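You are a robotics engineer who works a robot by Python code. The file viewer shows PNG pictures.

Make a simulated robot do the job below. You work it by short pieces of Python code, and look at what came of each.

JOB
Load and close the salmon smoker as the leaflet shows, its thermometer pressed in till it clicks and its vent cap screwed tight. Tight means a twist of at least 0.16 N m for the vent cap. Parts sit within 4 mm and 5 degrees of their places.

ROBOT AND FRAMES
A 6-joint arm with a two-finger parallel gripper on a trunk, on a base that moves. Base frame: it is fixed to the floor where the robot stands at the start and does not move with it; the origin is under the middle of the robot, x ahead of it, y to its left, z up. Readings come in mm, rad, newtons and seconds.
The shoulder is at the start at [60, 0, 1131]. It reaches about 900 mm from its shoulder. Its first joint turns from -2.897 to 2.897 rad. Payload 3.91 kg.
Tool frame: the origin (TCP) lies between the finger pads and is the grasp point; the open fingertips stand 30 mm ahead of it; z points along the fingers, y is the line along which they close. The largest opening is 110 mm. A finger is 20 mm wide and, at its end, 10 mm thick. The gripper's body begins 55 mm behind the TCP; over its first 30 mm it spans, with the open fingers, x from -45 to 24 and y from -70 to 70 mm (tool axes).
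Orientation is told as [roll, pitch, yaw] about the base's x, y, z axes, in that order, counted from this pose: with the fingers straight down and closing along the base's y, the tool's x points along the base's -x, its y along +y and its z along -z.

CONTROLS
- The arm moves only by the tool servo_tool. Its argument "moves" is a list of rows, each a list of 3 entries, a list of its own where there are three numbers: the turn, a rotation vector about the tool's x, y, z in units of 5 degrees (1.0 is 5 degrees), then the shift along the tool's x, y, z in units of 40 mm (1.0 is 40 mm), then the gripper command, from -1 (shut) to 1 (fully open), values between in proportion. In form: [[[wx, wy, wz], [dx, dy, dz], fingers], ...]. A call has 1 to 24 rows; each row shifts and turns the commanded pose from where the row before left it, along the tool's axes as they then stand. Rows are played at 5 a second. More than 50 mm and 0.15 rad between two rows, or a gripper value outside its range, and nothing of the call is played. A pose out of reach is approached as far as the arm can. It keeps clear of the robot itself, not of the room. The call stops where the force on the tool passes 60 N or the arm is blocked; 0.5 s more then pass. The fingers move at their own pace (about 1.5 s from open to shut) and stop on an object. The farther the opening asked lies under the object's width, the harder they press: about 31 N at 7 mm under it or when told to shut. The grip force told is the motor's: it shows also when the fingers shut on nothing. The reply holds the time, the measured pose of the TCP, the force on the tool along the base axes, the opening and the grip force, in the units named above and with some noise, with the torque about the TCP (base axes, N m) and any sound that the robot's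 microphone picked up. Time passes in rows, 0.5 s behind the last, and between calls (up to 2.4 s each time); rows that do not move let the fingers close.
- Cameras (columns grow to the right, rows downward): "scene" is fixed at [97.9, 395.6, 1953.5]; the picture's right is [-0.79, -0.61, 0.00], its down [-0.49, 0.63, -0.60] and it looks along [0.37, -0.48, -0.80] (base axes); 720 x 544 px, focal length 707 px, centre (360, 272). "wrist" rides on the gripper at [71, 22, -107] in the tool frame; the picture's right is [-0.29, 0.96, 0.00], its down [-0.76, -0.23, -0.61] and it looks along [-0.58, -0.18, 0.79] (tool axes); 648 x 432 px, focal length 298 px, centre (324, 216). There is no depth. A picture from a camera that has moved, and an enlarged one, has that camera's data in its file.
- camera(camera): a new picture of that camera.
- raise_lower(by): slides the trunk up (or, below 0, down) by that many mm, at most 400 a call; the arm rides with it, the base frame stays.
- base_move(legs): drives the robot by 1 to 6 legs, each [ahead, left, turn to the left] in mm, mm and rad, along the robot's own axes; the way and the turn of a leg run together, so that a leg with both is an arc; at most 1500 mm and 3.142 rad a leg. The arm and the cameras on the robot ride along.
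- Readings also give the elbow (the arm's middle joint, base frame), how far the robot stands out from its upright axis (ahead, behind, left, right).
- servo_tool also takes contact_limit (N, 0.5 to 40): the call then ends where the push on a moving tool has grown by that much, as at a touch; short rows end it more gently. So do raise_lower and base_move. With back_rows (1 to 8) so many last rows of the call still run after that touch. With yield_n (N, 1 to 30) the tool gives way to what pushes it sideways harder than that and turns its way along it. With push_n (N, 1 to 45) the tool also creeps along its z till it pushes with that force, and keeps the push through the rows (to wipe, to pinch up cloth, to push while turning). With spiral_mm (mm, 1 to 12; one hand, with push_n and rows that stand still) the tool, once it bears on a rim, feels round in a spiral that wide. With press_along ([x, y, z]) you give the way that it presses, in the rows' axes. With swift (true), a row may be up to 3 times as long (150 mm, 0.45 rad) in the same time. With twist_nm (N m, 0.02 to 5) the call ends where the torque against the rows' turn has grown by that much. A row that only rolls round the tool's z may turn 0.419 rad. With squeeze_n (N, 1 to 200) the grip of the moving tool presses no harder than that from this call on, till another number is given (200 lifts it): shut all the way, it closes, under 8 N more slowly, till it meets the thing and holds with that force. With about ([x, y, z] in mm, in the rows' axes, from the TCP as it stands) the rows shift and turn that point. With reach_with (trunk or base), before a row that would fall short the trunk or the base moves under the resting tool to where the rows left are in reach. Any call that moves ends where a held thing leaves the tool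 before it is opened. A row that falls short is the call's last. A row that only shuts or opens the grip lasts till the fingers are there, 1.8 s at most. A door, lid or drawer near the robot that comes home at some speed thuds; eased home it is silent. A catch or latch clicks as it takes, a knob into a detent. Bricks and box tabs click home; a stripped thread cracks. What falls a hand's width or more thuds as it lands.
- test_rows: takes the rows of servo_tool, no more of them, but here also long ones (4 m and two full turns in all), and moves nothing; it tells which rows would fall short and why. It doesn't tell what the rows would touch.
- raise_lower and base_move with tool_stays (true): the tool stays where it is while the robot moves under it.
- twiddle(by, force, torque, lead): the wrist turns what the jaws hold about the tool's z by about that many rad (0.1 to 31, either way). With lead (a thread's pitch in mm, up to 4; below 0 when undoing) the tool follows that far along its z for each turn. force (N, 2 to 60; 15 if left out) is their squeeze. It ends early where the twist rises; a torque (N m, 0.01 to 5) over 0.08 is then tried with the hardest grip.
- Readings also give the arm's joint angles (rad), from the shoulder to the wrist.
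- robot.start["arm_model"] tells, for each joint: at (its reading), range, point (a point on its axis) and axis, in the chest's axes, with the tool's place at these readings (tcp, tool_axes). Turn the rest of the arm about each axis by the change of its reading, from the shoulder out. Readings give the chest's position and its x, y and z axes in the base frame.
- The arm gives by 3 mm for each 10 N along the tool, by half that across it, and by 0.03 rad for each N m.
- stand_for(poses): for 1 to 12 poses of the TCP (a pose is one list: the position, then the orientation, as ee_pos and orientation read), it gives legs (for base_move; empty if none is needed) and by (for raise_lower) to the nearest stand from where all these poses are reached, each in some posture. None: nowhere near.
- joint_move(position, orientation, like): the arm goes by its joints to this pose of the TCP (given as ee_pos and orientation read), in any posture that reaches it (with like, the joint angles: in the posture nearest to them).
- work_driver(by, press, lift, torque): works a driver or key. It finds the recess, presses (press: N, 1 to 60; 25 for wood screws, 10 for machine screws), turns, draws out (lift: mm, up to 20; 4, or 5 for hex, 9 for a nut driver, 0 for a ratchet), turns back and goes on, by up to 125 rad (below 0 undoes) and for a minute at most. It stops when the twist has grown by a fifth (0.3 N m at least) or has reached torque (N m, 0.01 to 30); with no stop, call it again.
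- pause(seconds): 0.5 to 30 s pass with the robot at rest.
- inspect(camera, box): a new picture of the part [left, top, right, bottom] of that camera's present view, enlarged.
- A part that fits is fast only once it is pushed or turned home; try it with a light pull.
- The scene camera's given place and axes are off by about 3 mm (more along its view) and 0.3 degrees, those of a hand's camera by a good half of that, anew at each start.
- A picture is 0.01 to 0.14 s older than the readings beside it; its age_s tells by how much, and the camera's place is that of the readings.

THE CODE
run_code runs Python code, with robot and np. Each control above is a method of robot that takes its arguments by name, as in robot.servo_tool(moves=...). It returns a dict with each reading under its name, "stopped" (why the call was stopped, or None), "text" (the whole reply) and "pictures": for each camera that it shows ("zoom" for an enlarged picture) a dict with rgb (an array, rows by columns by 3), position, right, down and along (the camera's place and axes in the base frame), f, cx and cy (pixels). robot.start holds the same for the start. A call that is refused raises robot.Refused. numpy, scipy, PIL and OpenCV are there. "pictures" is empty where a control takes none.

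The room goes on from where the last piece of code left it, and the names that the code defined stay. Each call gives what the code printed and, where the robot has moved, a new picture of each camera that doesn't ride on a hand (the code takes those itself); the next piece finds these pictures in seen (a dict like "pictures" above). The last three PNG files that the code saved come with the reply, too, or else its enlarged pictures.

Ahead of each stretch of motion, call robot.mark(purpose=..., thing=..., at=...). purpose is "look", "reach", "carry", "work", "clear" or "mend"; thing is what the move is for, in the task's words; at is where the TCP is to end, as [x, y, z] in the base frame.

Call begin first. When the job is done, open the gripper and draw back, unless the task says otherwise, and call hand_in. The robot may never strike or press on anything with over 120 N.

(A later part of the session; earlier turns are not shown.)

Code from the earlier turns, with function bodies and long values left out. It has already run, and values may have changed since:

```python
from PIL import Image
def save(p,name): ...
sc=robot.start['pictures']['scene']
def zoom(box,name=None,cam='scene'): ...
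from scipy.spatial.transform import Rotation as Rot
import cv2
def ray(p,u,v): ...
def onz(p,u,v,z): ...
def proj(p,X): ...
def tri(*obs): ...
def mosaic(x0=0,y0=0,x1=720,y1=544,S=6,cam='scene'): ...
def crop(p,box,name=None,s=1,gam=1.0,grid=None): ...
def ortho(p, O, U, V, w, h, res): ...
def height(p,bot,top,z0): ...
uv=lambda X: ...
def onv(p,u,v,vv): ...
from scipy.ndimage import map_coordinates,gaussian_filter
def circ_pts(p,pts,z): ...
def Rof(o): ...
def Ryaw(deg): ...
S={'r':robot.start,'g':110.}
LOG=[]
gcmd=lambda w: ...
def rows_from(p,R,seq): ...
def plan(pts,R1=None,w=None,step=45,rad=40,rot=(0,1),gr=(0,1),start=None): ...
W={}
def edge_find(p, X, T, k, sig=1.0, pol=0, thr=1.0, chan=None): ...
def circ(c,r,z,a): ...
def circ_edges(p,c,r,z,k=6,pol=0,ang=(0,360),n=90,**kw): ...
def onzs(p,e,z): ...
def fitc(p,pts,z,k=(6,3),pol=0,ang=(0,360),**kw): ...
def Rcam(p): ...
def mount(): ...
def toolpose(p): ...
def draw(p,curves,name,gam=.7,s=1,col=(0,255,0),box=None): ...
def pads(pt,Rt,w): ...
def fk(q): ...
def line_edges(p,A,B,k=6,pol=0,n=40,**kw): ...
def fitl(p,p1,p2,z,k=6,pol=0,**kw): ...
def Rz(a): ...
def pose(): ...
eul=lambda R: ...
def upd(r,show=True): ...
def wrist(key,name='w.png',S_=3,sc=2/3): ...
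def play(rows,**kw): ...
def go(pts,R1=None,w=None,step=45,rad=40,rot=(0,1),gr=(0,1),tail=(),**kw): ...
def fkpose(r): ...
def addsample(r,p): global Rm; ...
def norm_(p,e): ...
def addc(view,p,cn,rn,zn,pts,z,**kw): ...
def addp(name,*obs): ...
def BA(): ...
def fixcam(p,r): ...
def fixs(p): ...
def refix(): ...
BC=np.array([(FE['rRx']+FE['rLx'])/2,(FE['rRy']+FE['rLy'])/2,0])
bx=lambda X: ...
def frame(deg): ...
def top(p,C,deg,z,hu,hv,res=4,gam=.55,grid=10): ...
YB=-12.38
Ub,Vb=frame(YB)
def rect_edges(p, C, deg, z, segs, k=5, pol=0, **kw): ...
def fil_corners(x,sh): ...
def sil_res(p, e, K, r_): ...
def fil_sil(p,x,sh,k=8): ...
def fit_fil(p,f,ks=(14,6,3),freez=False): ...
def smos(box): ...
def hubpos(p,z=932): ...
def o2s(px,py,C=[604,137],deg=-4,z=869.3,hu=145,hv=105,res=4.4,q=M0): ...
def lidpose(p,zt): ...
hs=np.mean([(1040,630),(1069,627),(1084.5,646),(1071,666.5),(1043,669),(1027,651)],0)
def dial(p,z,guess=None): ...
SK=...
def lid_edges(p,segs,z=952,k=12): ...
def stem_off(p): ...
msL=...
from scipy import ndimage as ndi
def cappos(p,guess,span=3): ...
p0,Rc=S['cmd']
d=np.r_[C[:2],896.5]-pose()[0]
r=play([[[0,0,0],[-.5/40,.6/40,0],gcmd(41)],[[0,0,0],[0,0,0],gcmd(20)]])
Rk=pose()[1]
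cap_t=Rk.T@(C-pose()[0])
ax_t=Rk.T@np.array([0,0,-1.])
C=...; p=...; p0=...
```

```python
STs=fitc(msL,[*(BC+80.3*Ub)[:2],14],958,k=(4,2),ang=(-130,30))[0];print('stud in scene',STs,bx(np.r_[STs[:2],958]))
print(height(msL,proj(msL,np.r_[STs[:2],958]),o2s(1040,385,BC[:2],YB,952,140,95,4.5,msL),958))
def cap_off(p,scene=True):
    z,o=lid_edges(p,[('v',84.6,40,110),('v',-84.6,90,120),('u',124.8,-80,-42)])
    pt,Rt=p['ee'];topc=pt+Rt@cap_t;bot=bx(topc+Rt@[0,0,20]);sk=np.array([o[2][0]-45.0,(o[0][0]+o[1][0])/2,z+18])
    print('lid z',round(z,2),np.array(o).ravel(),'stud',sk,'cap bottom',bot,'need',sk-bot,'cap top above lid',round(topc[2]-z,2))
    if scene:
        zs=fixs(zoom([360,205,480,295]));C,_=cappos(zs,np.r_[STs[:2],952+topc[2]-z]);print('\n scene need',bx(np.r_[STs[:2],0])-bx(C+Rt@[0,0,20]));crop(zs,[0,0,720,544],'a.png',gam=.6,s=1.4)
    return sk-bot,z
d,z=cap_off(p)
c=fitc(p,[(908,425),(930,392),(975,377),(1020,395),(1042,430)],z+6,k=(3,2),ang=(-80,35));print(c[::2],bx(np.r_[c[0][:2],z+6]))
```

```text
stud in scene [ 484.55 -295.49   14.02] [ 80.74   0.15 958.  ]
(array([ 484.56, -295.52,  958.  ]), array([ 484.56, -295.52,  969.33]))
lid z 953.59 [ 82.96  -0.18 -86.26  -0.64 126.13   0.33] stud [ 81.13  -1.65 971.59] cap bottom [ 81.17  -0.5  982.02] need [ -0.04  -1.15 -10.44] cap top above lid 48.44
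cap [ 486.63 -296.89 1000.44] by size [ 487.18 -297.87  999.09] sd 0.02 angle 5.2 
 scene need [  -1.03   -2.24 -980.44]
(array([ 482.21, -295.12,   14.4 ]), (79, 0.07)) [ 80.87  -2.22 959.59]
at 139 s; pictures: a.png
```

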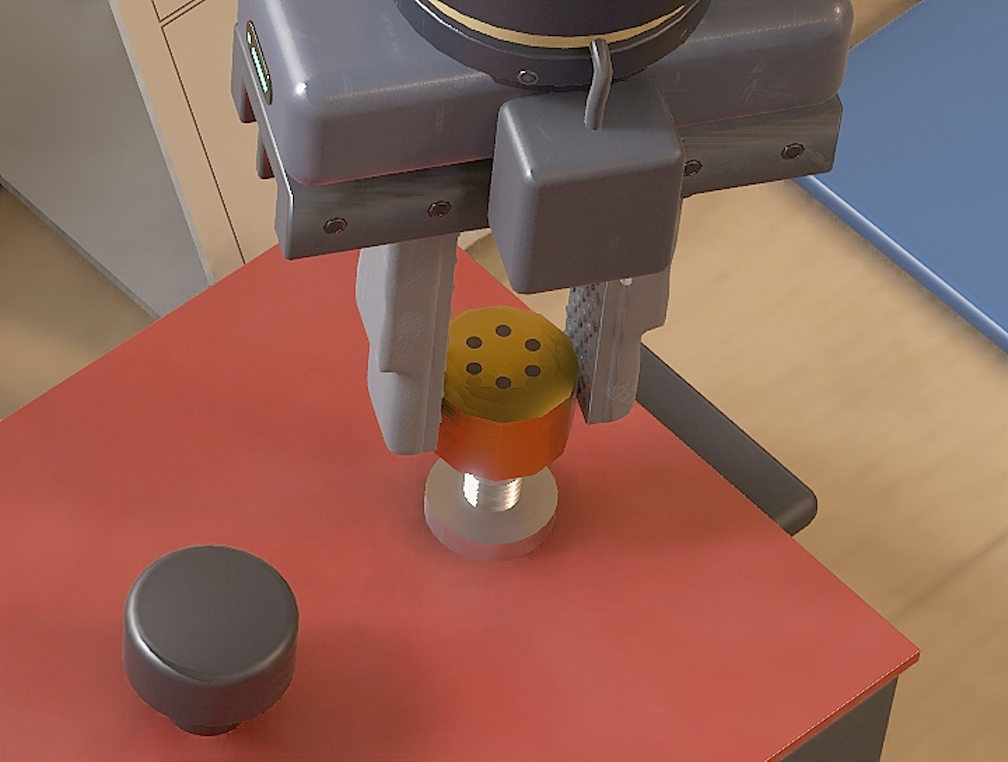

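```python
p0,Rc=S['cmd'];go([p0-.2*Ub-1.3*Vb+[0,0,-8.5]],Rot.from_rotvec([-.2,0,0],degrees=True).as_matrix()@Rc,step=4)
p=wrist('ke');d,z=cap_off(p);print(S['r']['orientation'])
```

```text
t 140.0 fk [ 482.22 -295.96 1012.1 ] [  0.38  -0.01 140.02] ee [483.5, -295.7, 1011.9] F [-0.2, 0.0, 0.2] T [0.0, 0.0, -0.03] w 30.6 31.1 trunk 19.0 stop None []
Traceback (most recent call last):
  File "code82", line 2, in <module>
    p=wrist('ke');d,z=cap_off(p);print(S['r']['orientation'])
                      ~~~~~~~^^^
  File "code81", line 4, in cap_off
    z,o=lid_edges(p,[('v',84.6,40,110),('v',-84.6,90,120),('u',124.8,-80,-42)])
        ~~~~~~~~~^^^^^^^^^^^^^^^^^^^^^^^^^^^^^^^^^^^^^^^^^^^^^^^^^^^^^^^^^^^^^^
  File "code72", line 5, in lid_edges
    wd=o[0][0]-o[1][0]
       ~~~~^^^
TypeError: 'NoneType' object is not subscriptable
at 140 s; pictures: scene, w.png
```

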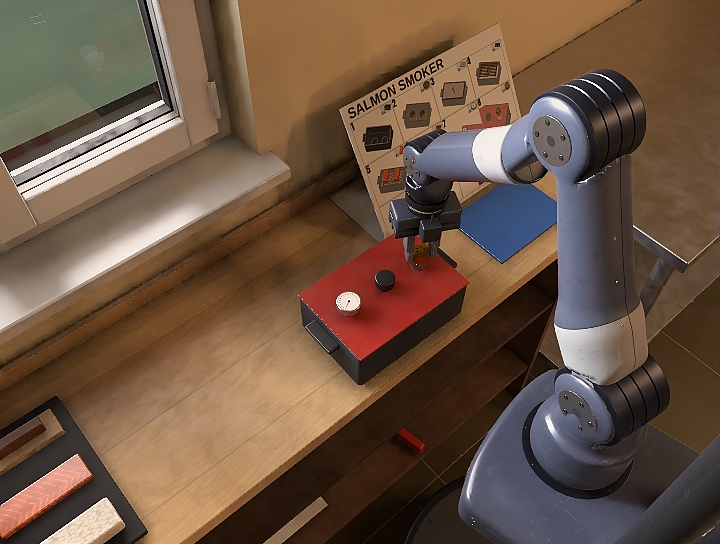

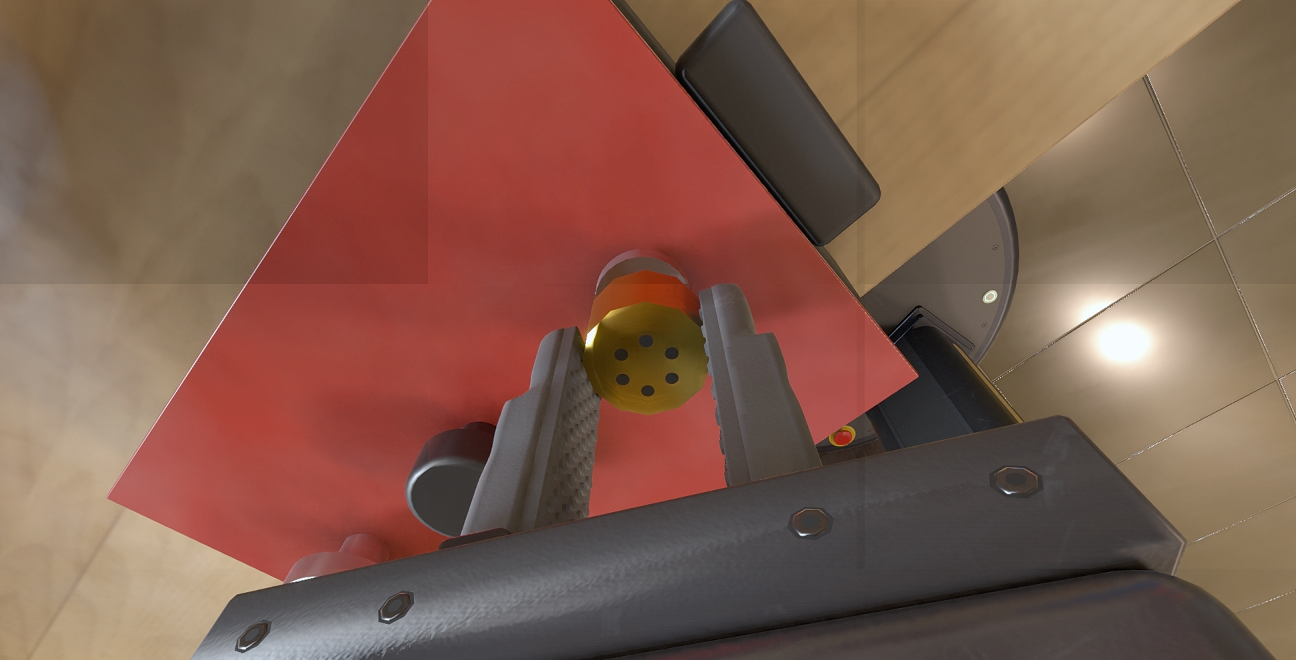

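```python
def lid_edges(p,segs,z=953,k=12):
    import io,contextlib
    for it in range(2):
        with contextlib.redirect_stdout(io.StringIO()): o=rect_edges(p,BC,YB,z,segs,k=k+8,chan=(1,-1,0))
        wd=o[0][0]-o[1][0]
        if it==0: z=p['position'][2]-(p['position'][2]-z)*169.2/wd
    return z,o
d,z=cap_off(p);print(S['r']['orientation'])
A_,B_=onz(p,108*1.5,497.5*1.5,z),onz(p,918.5*1.5,376*1.5,z);print(bx((A_+B_)/2),np.linalg.norm(A_-B_))
```

```text
lid z 952.86 [ 82.82   0.16 -86.38  -0.69 126.13   0.33] stud [ 81.13  -1.78 970.86] cap bottom [ 81.8   -2.28 975.05] need [-0.67  0.5  -4.19] cap top above lid 42.19
cap [ 484.12 -296.54  994.19] by size [ 485.68 -299.32  990.33] sd 0.03 angle 5.1 
 scene need [  -1.23    0.26 -974.19]
[0.006, 0.001, 2.446]
[  1.66  -1.7  952.86] 299.8917952223116
at 140 s; pictures: a.png
```

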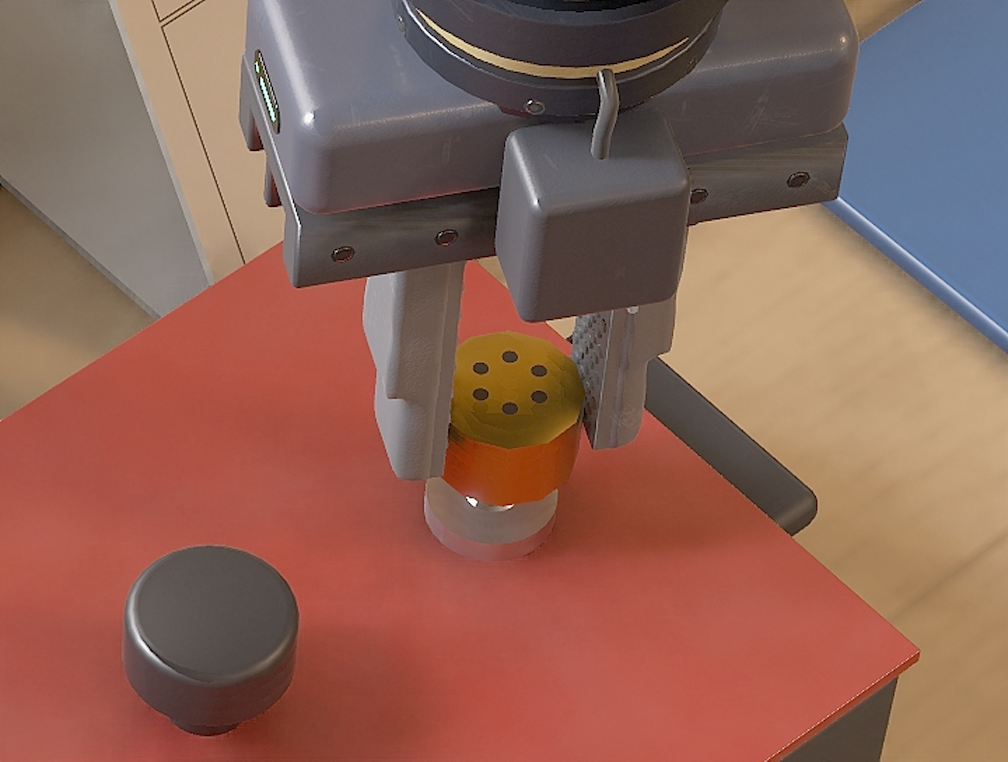

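```python
p0,Rc=S['cmd'];d=-.6*Ub+.3*Vb
r=go([p0+d+[0,0,-2.5],p0+d+[0,0,-18]],step=2.2,rad=1,contact_limit=5)
p=wrist('kf');d,z=cap_off(p);print(S['r']['orientation'],r['joints allow a turn about the tool\'s z of'] if 'joints allow a turn about the tool\'s z of' in r else r['text'])
```

```text
t 142.1 fk [ 482.56 -294.71 1002.58] [  0.3   -0.04 140.13] ee [483.9, -295.6, 1002.2] F [0.4, 1.9, 0.1] T [0.03, -0.01, 0.04] w 30.6 30.8 trunk 19.0 stop stopped in row 8: the force on the tool changed by as much as was asked; the commanded pose now lies on the row's line, as far along as the tool got ["stopped in row 8: the force on the tool changed by as much as was asked; the commanded pose now lies on the row's line, as far along as the tool got"]
lid z 953.05 [ 82.38   0.31 -86.82  -0.23 125.82   0.34] stud [ 80.82  -2.22 971.05] cap bottom [ 80.44  -2.21 965.53] need [ 0.38 -0.01  5.52] cap top above lid 32.48
cap [ 484.59 -295.7   984.48] by size [ 484.51 -295.56  984.68] sd 0.01 angle 5.0 
 scene need [  -0.28   -0.02 -964.48]
[0.005, -0.002, 2.445] [5.76, -0.175]
at 142 s; pictures: scene, w.png, a.png
```

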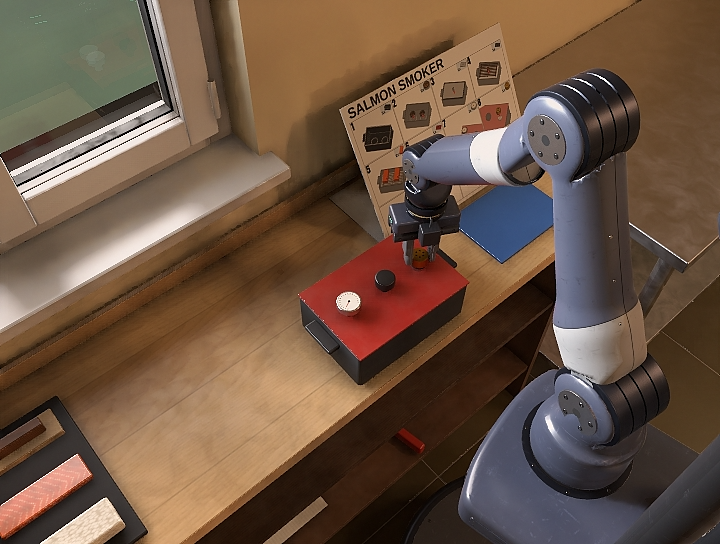

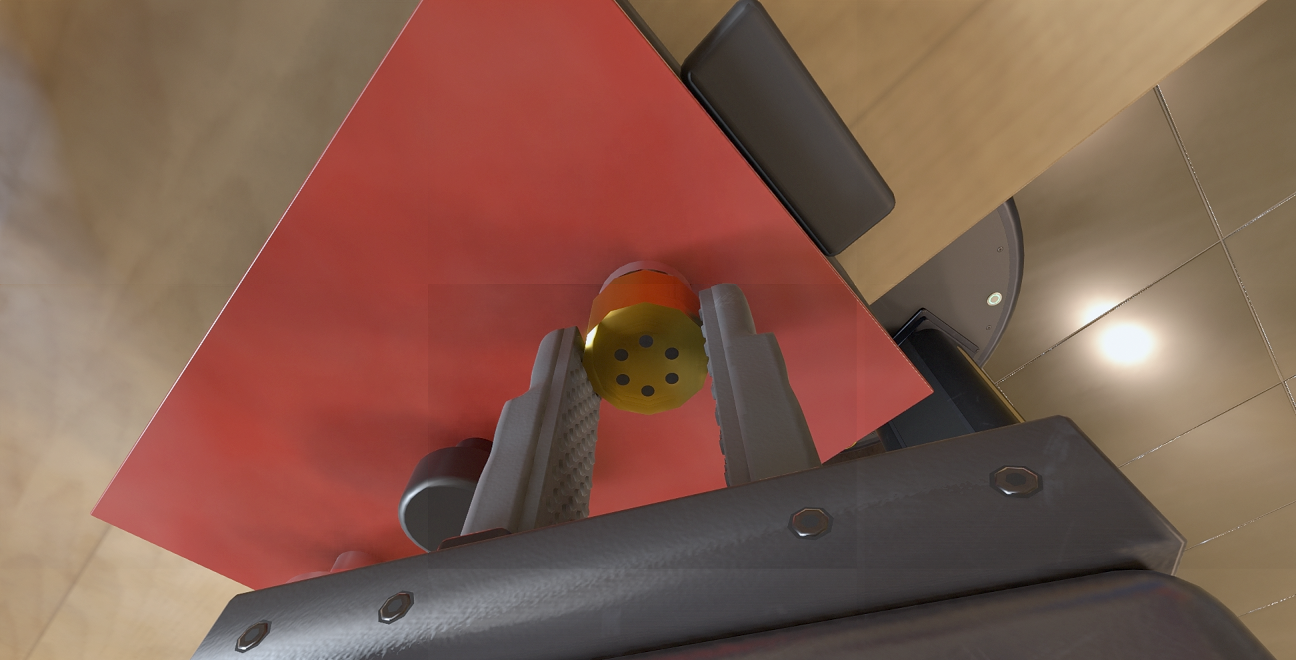

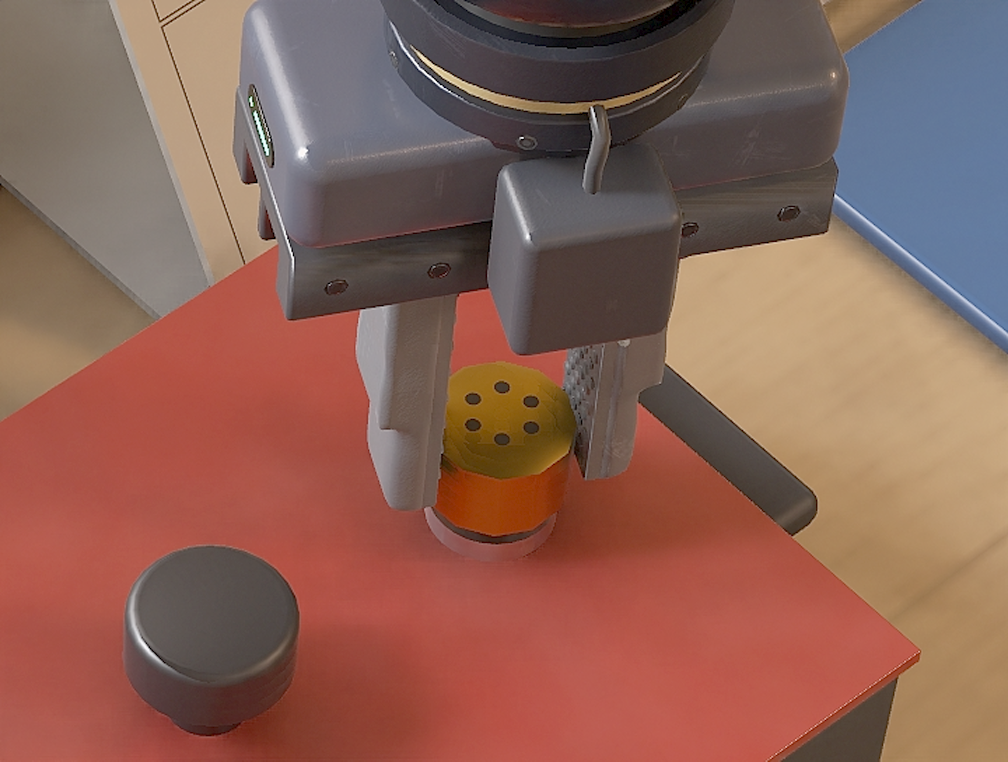

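```python
robot.mark(purpose='work',thing='vent cap',at=[482.6,-294.7,998])
def turn(rad,n,**kw): return play([[[0,0,rad/n/np.radians(5)],[0,0,0],gcmd(20)]]*n,**kw)
def cap_scene(name='a.png'):
    zs=fixs(zoom([360,205,480,295]));crop(zs,[0,0,720,544],name,gam=.6,s=1.4);return zs
r=turn(3.2,16,push_n=5,twist_nm=.13)
p=wrist('kg');zs=cap_scene();pt,Rt=pose();cappos(p,pt+Rt@cap_t);
```

```text
t 145.8 fk [ 482.9 -296.6 1001.9] [ -0.34  -0.31 -43.41] ee [484.8, -296.8, 1000.7] F [1.1, -0.3, 4.1] T [0.04, 0.04, -0.01] w 30.6 31.1 trunk 19.0 stop None []
cap [ 483.07 -297.09  984.85] by size [ 482.93 -296.84  985.31] sd 0.01 angle 1.6 in tool [-0.37 -0.14 17.05] [-0.1  -0.06 16.59] rel angle 45.0
at 146 s; pictures: scene, w.png, a.png
```

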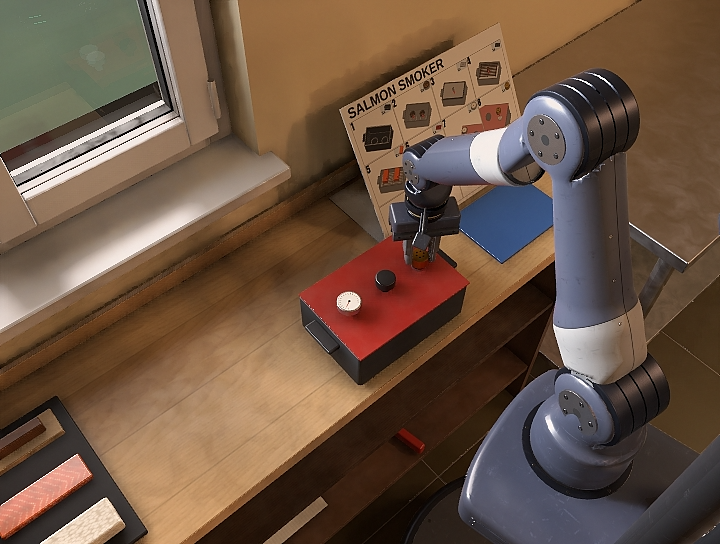

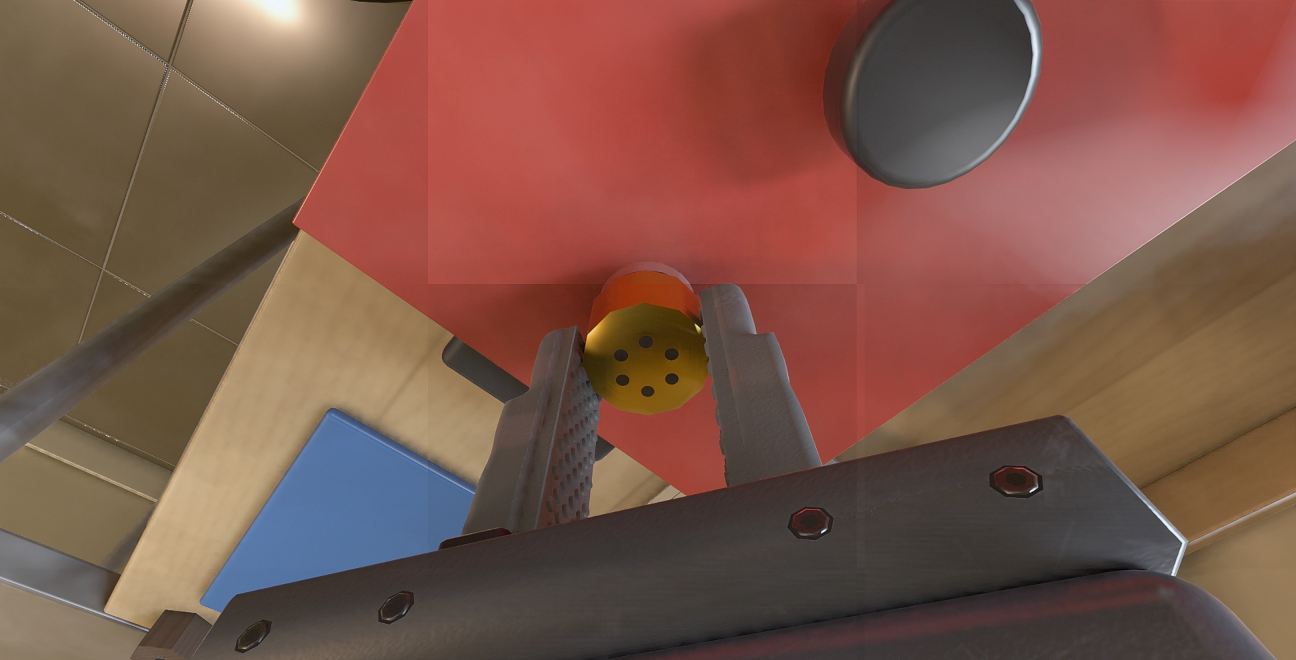

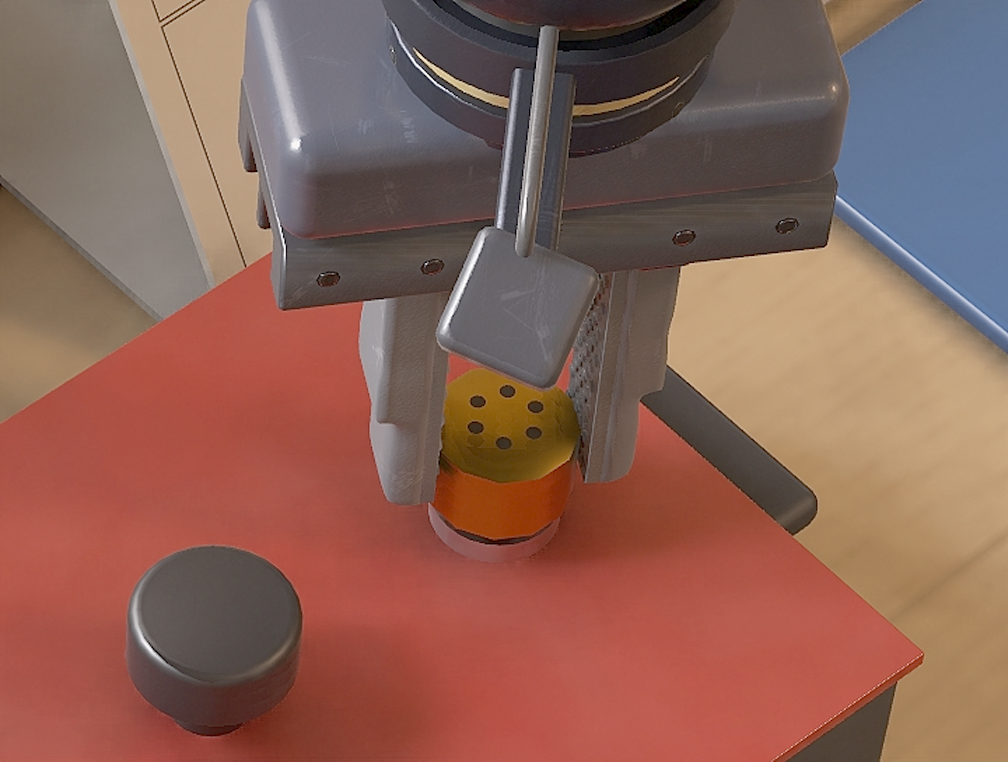

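```python
r=upd(robot.twiddle(by=16,force=15,torque=.24,lead=2));print(r['text']);S['cmd']=pose();S['g']=r['grip_width']
p=wrist('kh');zs=cap_scene()
```

```text
t 193.4 fk [ 482.34 -296.07  996.01] [-0.43  0.64 31.09] ee [483.5, -296.9, 996.6] F [-0.3, -0.6, -0.3] T [0.01, 0.0, -0.02] w 47.7 0.1 trunk 19.0 stop the twist at the wrist rose to the torque asked for ['mean force: [0.51, 0.66, 0.71]', 'fingers rolled: 15.376', 'strokes: 9', 'stopped: the twist at the wrist rose to the torque asked for']
time: 193.4
ee_pos: [483.5, -296.9, 996.6]
orientation: [-0.008, 0.011, 0.542]
force: [-0.3, -0.6, -0.3]
mean force: [0.51, 0.66, 0.71]
torque: [0.01, 0.0, -0.02]
grip_width: 47.7
grip_force: 0.1
joint angles: [0.342, 0.593, 0.0, 1.716, -0.017, 0.833, -0.867]
elbow: [268.7, -219.0, 1447.1]
trunk travel left (down, up): [-571.0, 19.0]
robot x, y, heading: [40.9, -159.9, 0.006]
stands out: [499.0, 296.0, 296.0, 296.0]
chest position: [39.7, -161.3, 1131.0]
chest axes: [[1.0, 0.0063, -0.0006], [-0.0063, 1.0, -0.0001], [0.0006, 0.0001, 1.0]]
fingers rolled: 15.376
strokes: 9
stopped: the twist at the wrist rose to the torque asked for
at 193 s; pictures: scene, w.png, a.png
```

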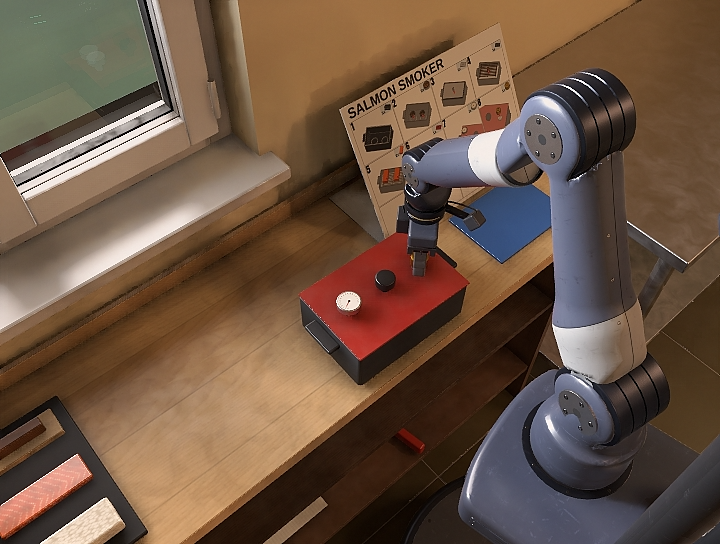

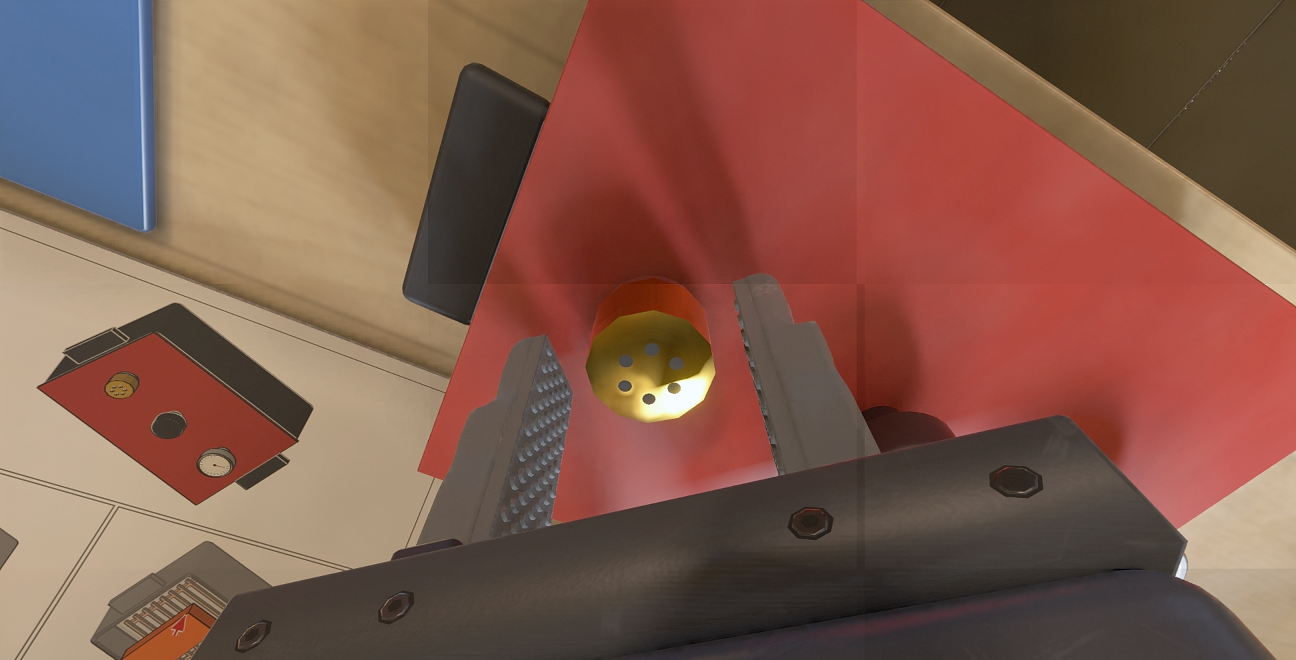

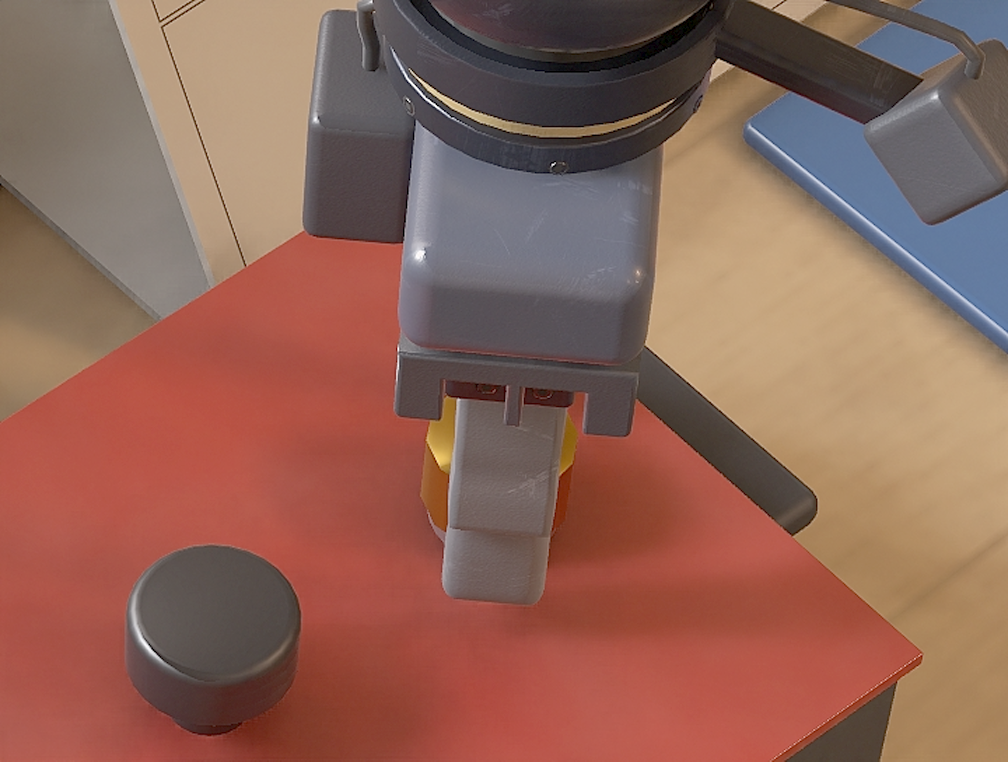

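```python
z,o=lid_edges(p,[('v',84.6,112,122),('v',-84.6,-50,60),('u',124.8,45,80),('u',-124.8,-60,-40)],z=952.5,k=14);print(z,o)
pts=np.array([(651.7,349.3),(675.3,364),(673.7,388.3),(649,398.7),(625,385.7),(626,361)])*1.5
hc=pts.mean(0);stud=np.array([o[2][0]-45,(o[0][0]+o[1][0])/2])
for h in (26,27,28,29,30): 
    Hh=onzs(p,pts,z+h);print(h,bx(Hh.mean(0))[:2]-stud,np.linalg.norm(Hh-Hh.mean(0),axis=1).mean())
cappos(p,onz(p,*hc,z+28),span=1);
```

```text
952.7016646663594 [(np.float64(83.5717414703239), np.float64(0.5739145038631108)), (np.float64(-85.6042487770303), np.float64(-0.3579677719675033)), (np.float64(125.83098473826355), np.float64(-0.25275633176871276)), (np.float64(-124.63548333883365), np.float64(-0.6482767842777135))]
26 [-0.72  1.09] 7.0334369142051765
27 [-0.45  0.54] 6.9777623256842
28 [-0.18 -0.  ] 6.922087737163256
29 [ 0.09 -0.54] 6.866413148642281
30 [ 0.35 -1.09] 6.81073856012132
cap [ 483.46 -295.09  980.7 ] by size [ 483.54 -295.07  980.56] sd 0.02 angle 11.6 in tool [-1.63  0.37 15.29] [-1.71  0.35 15.42] rel angle 40.5
at 193 s; pictures: none, as the robot has not moved
```

```python
p0=S['cmd'][0];E_=[410,-370,1110]
robot.mark(purpose='clear',thing='vent cap',at=E_)
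go([[p0[0],p0[1],1065],E_],w=110,step=32,rad=30,gr=(.25,.95))
ms=smos([296,215,476,390]);Image.fromarray(top(ms,BC,YB,952,140,95,res=4.5,gam=.55)).save('a.png');crop(ms,[0,0,1080,1050],'b.png',gam=.6)
print(bx(np.r_[fitc(ms,[*SK[:2],18.55],984,k=(8,3),pol=-1)[0][:2],984]));C,_=cappos(ms,np.r_[STs[:2],980]);print(bx(C))
now=robot.camera(camera='scene')['pictures']['scene'];Image.fromarray(np.hstack([sc['rgb'],now['rgb']]).astype(np.uint8)).save('c.png')
print([ (l['time'],x) for l in LOG for x in l['text'].split('\n') if 'heard' in x])
```

```text
t 195.6 fk [ 409.1  -369.7  1110.53] [-0.58  0.58 31.3 ] ee [409.5, -370.1, 1112.3] F [0.7, 0.3, -0.2] T [0.01, 0.0, 0.02] w 109.3 0.0 trunk 19.0 stop None []
[-80.06   1.11 984.  ]
cap [ 483.66 -295.37  980.  ] by size [ 483.4  -294.91  980.64] sd 0.02 angle 11.6 [ 80.81  -0.75 980.  ]
[(126.0, 'heard: snap')]
at 196 s; pictures: scene, a.png, b.png, c.png
```

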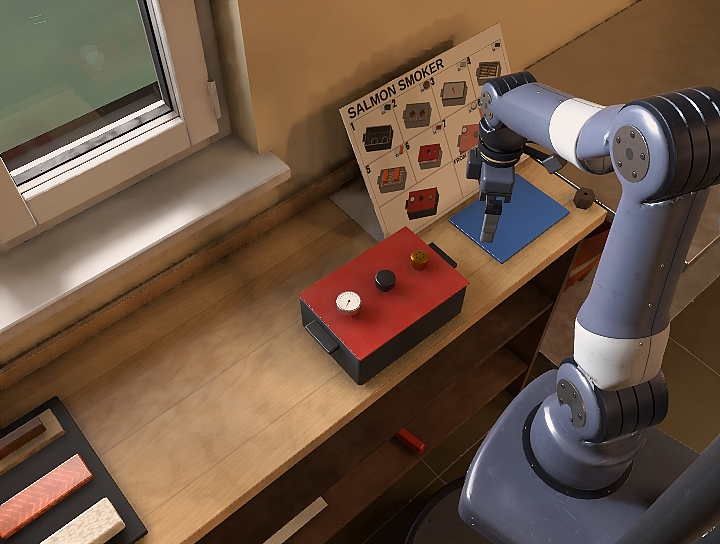

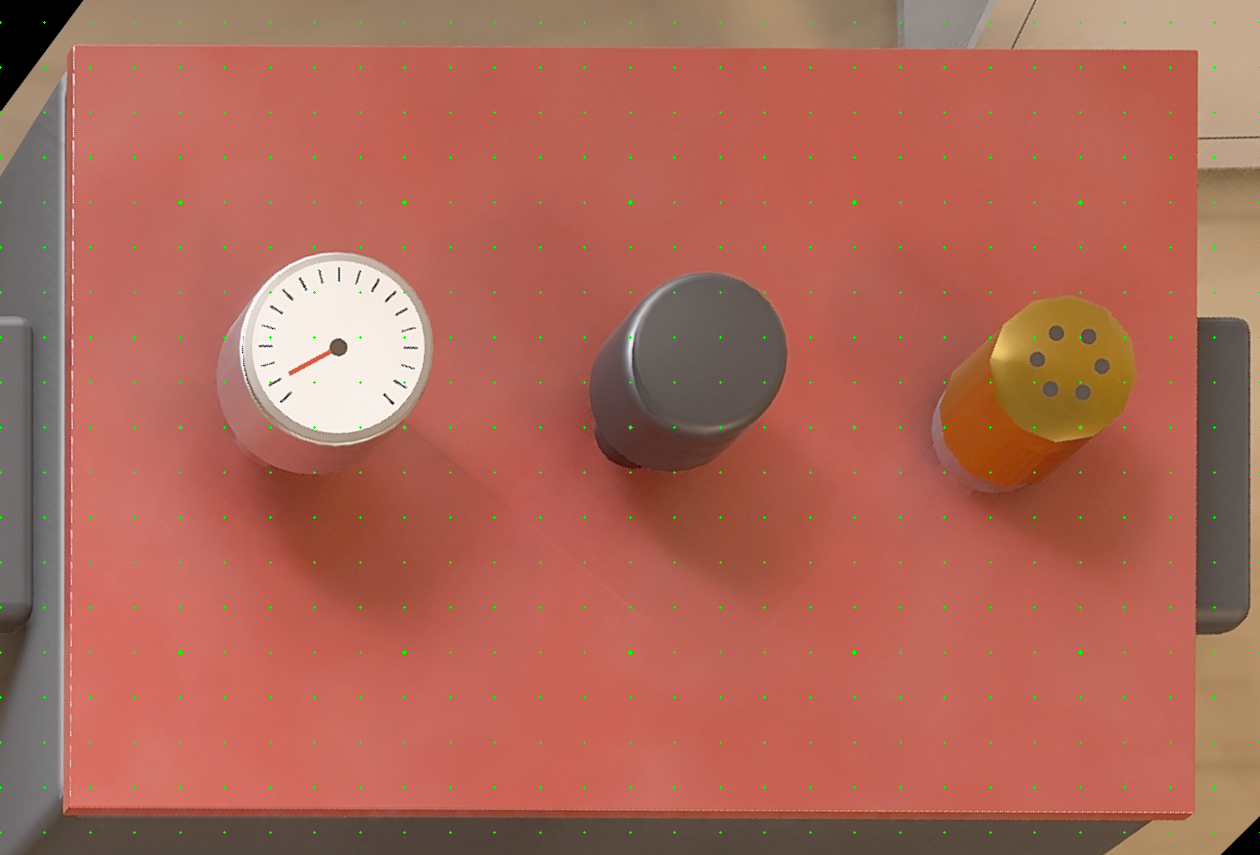

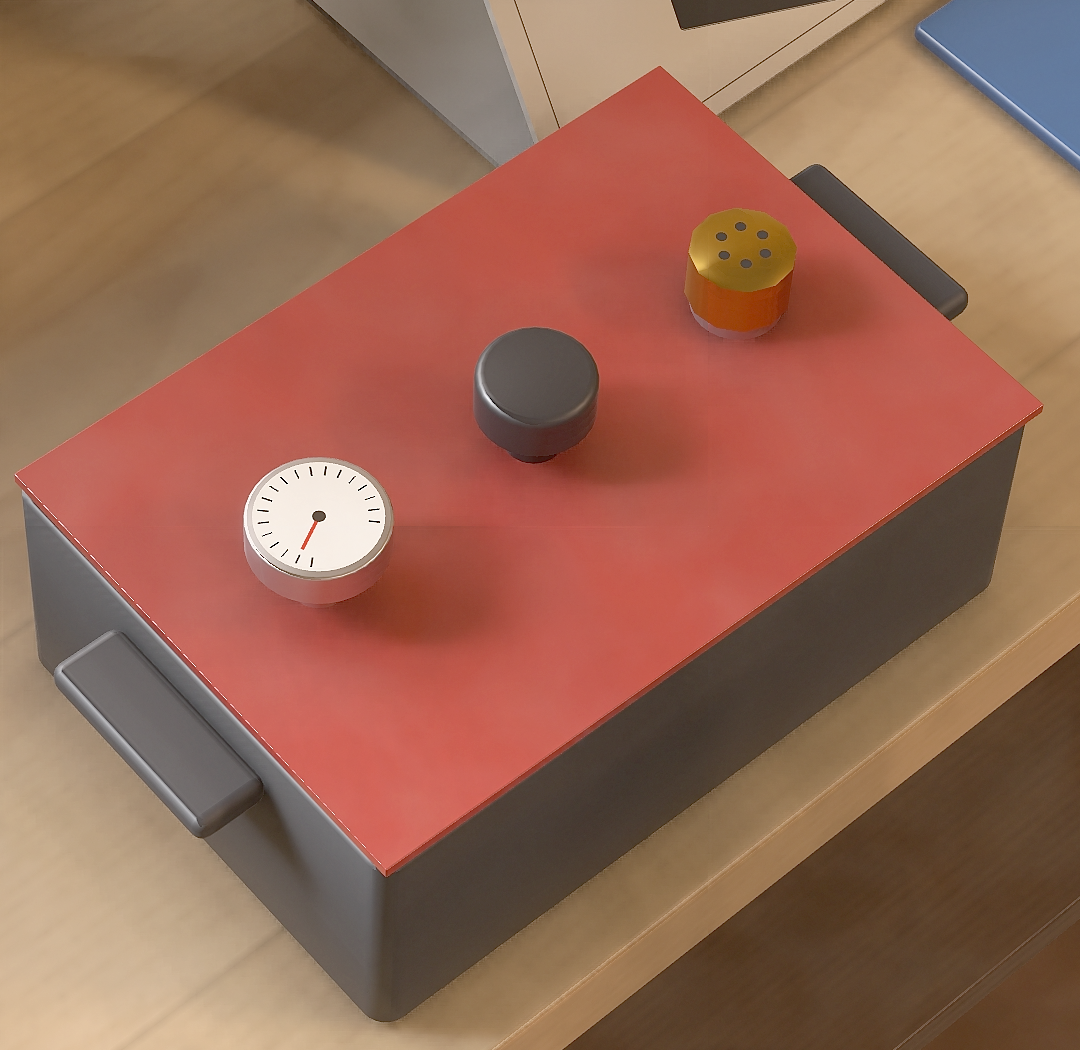

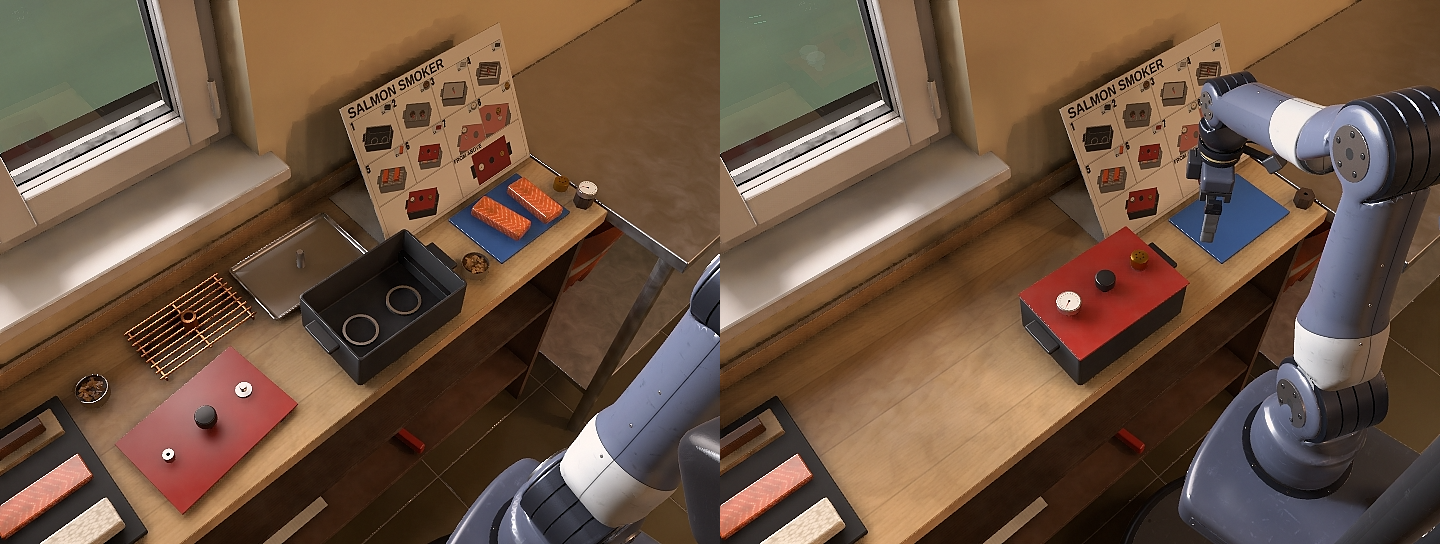

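Request:
hand_in()

```text
Handed in.
```

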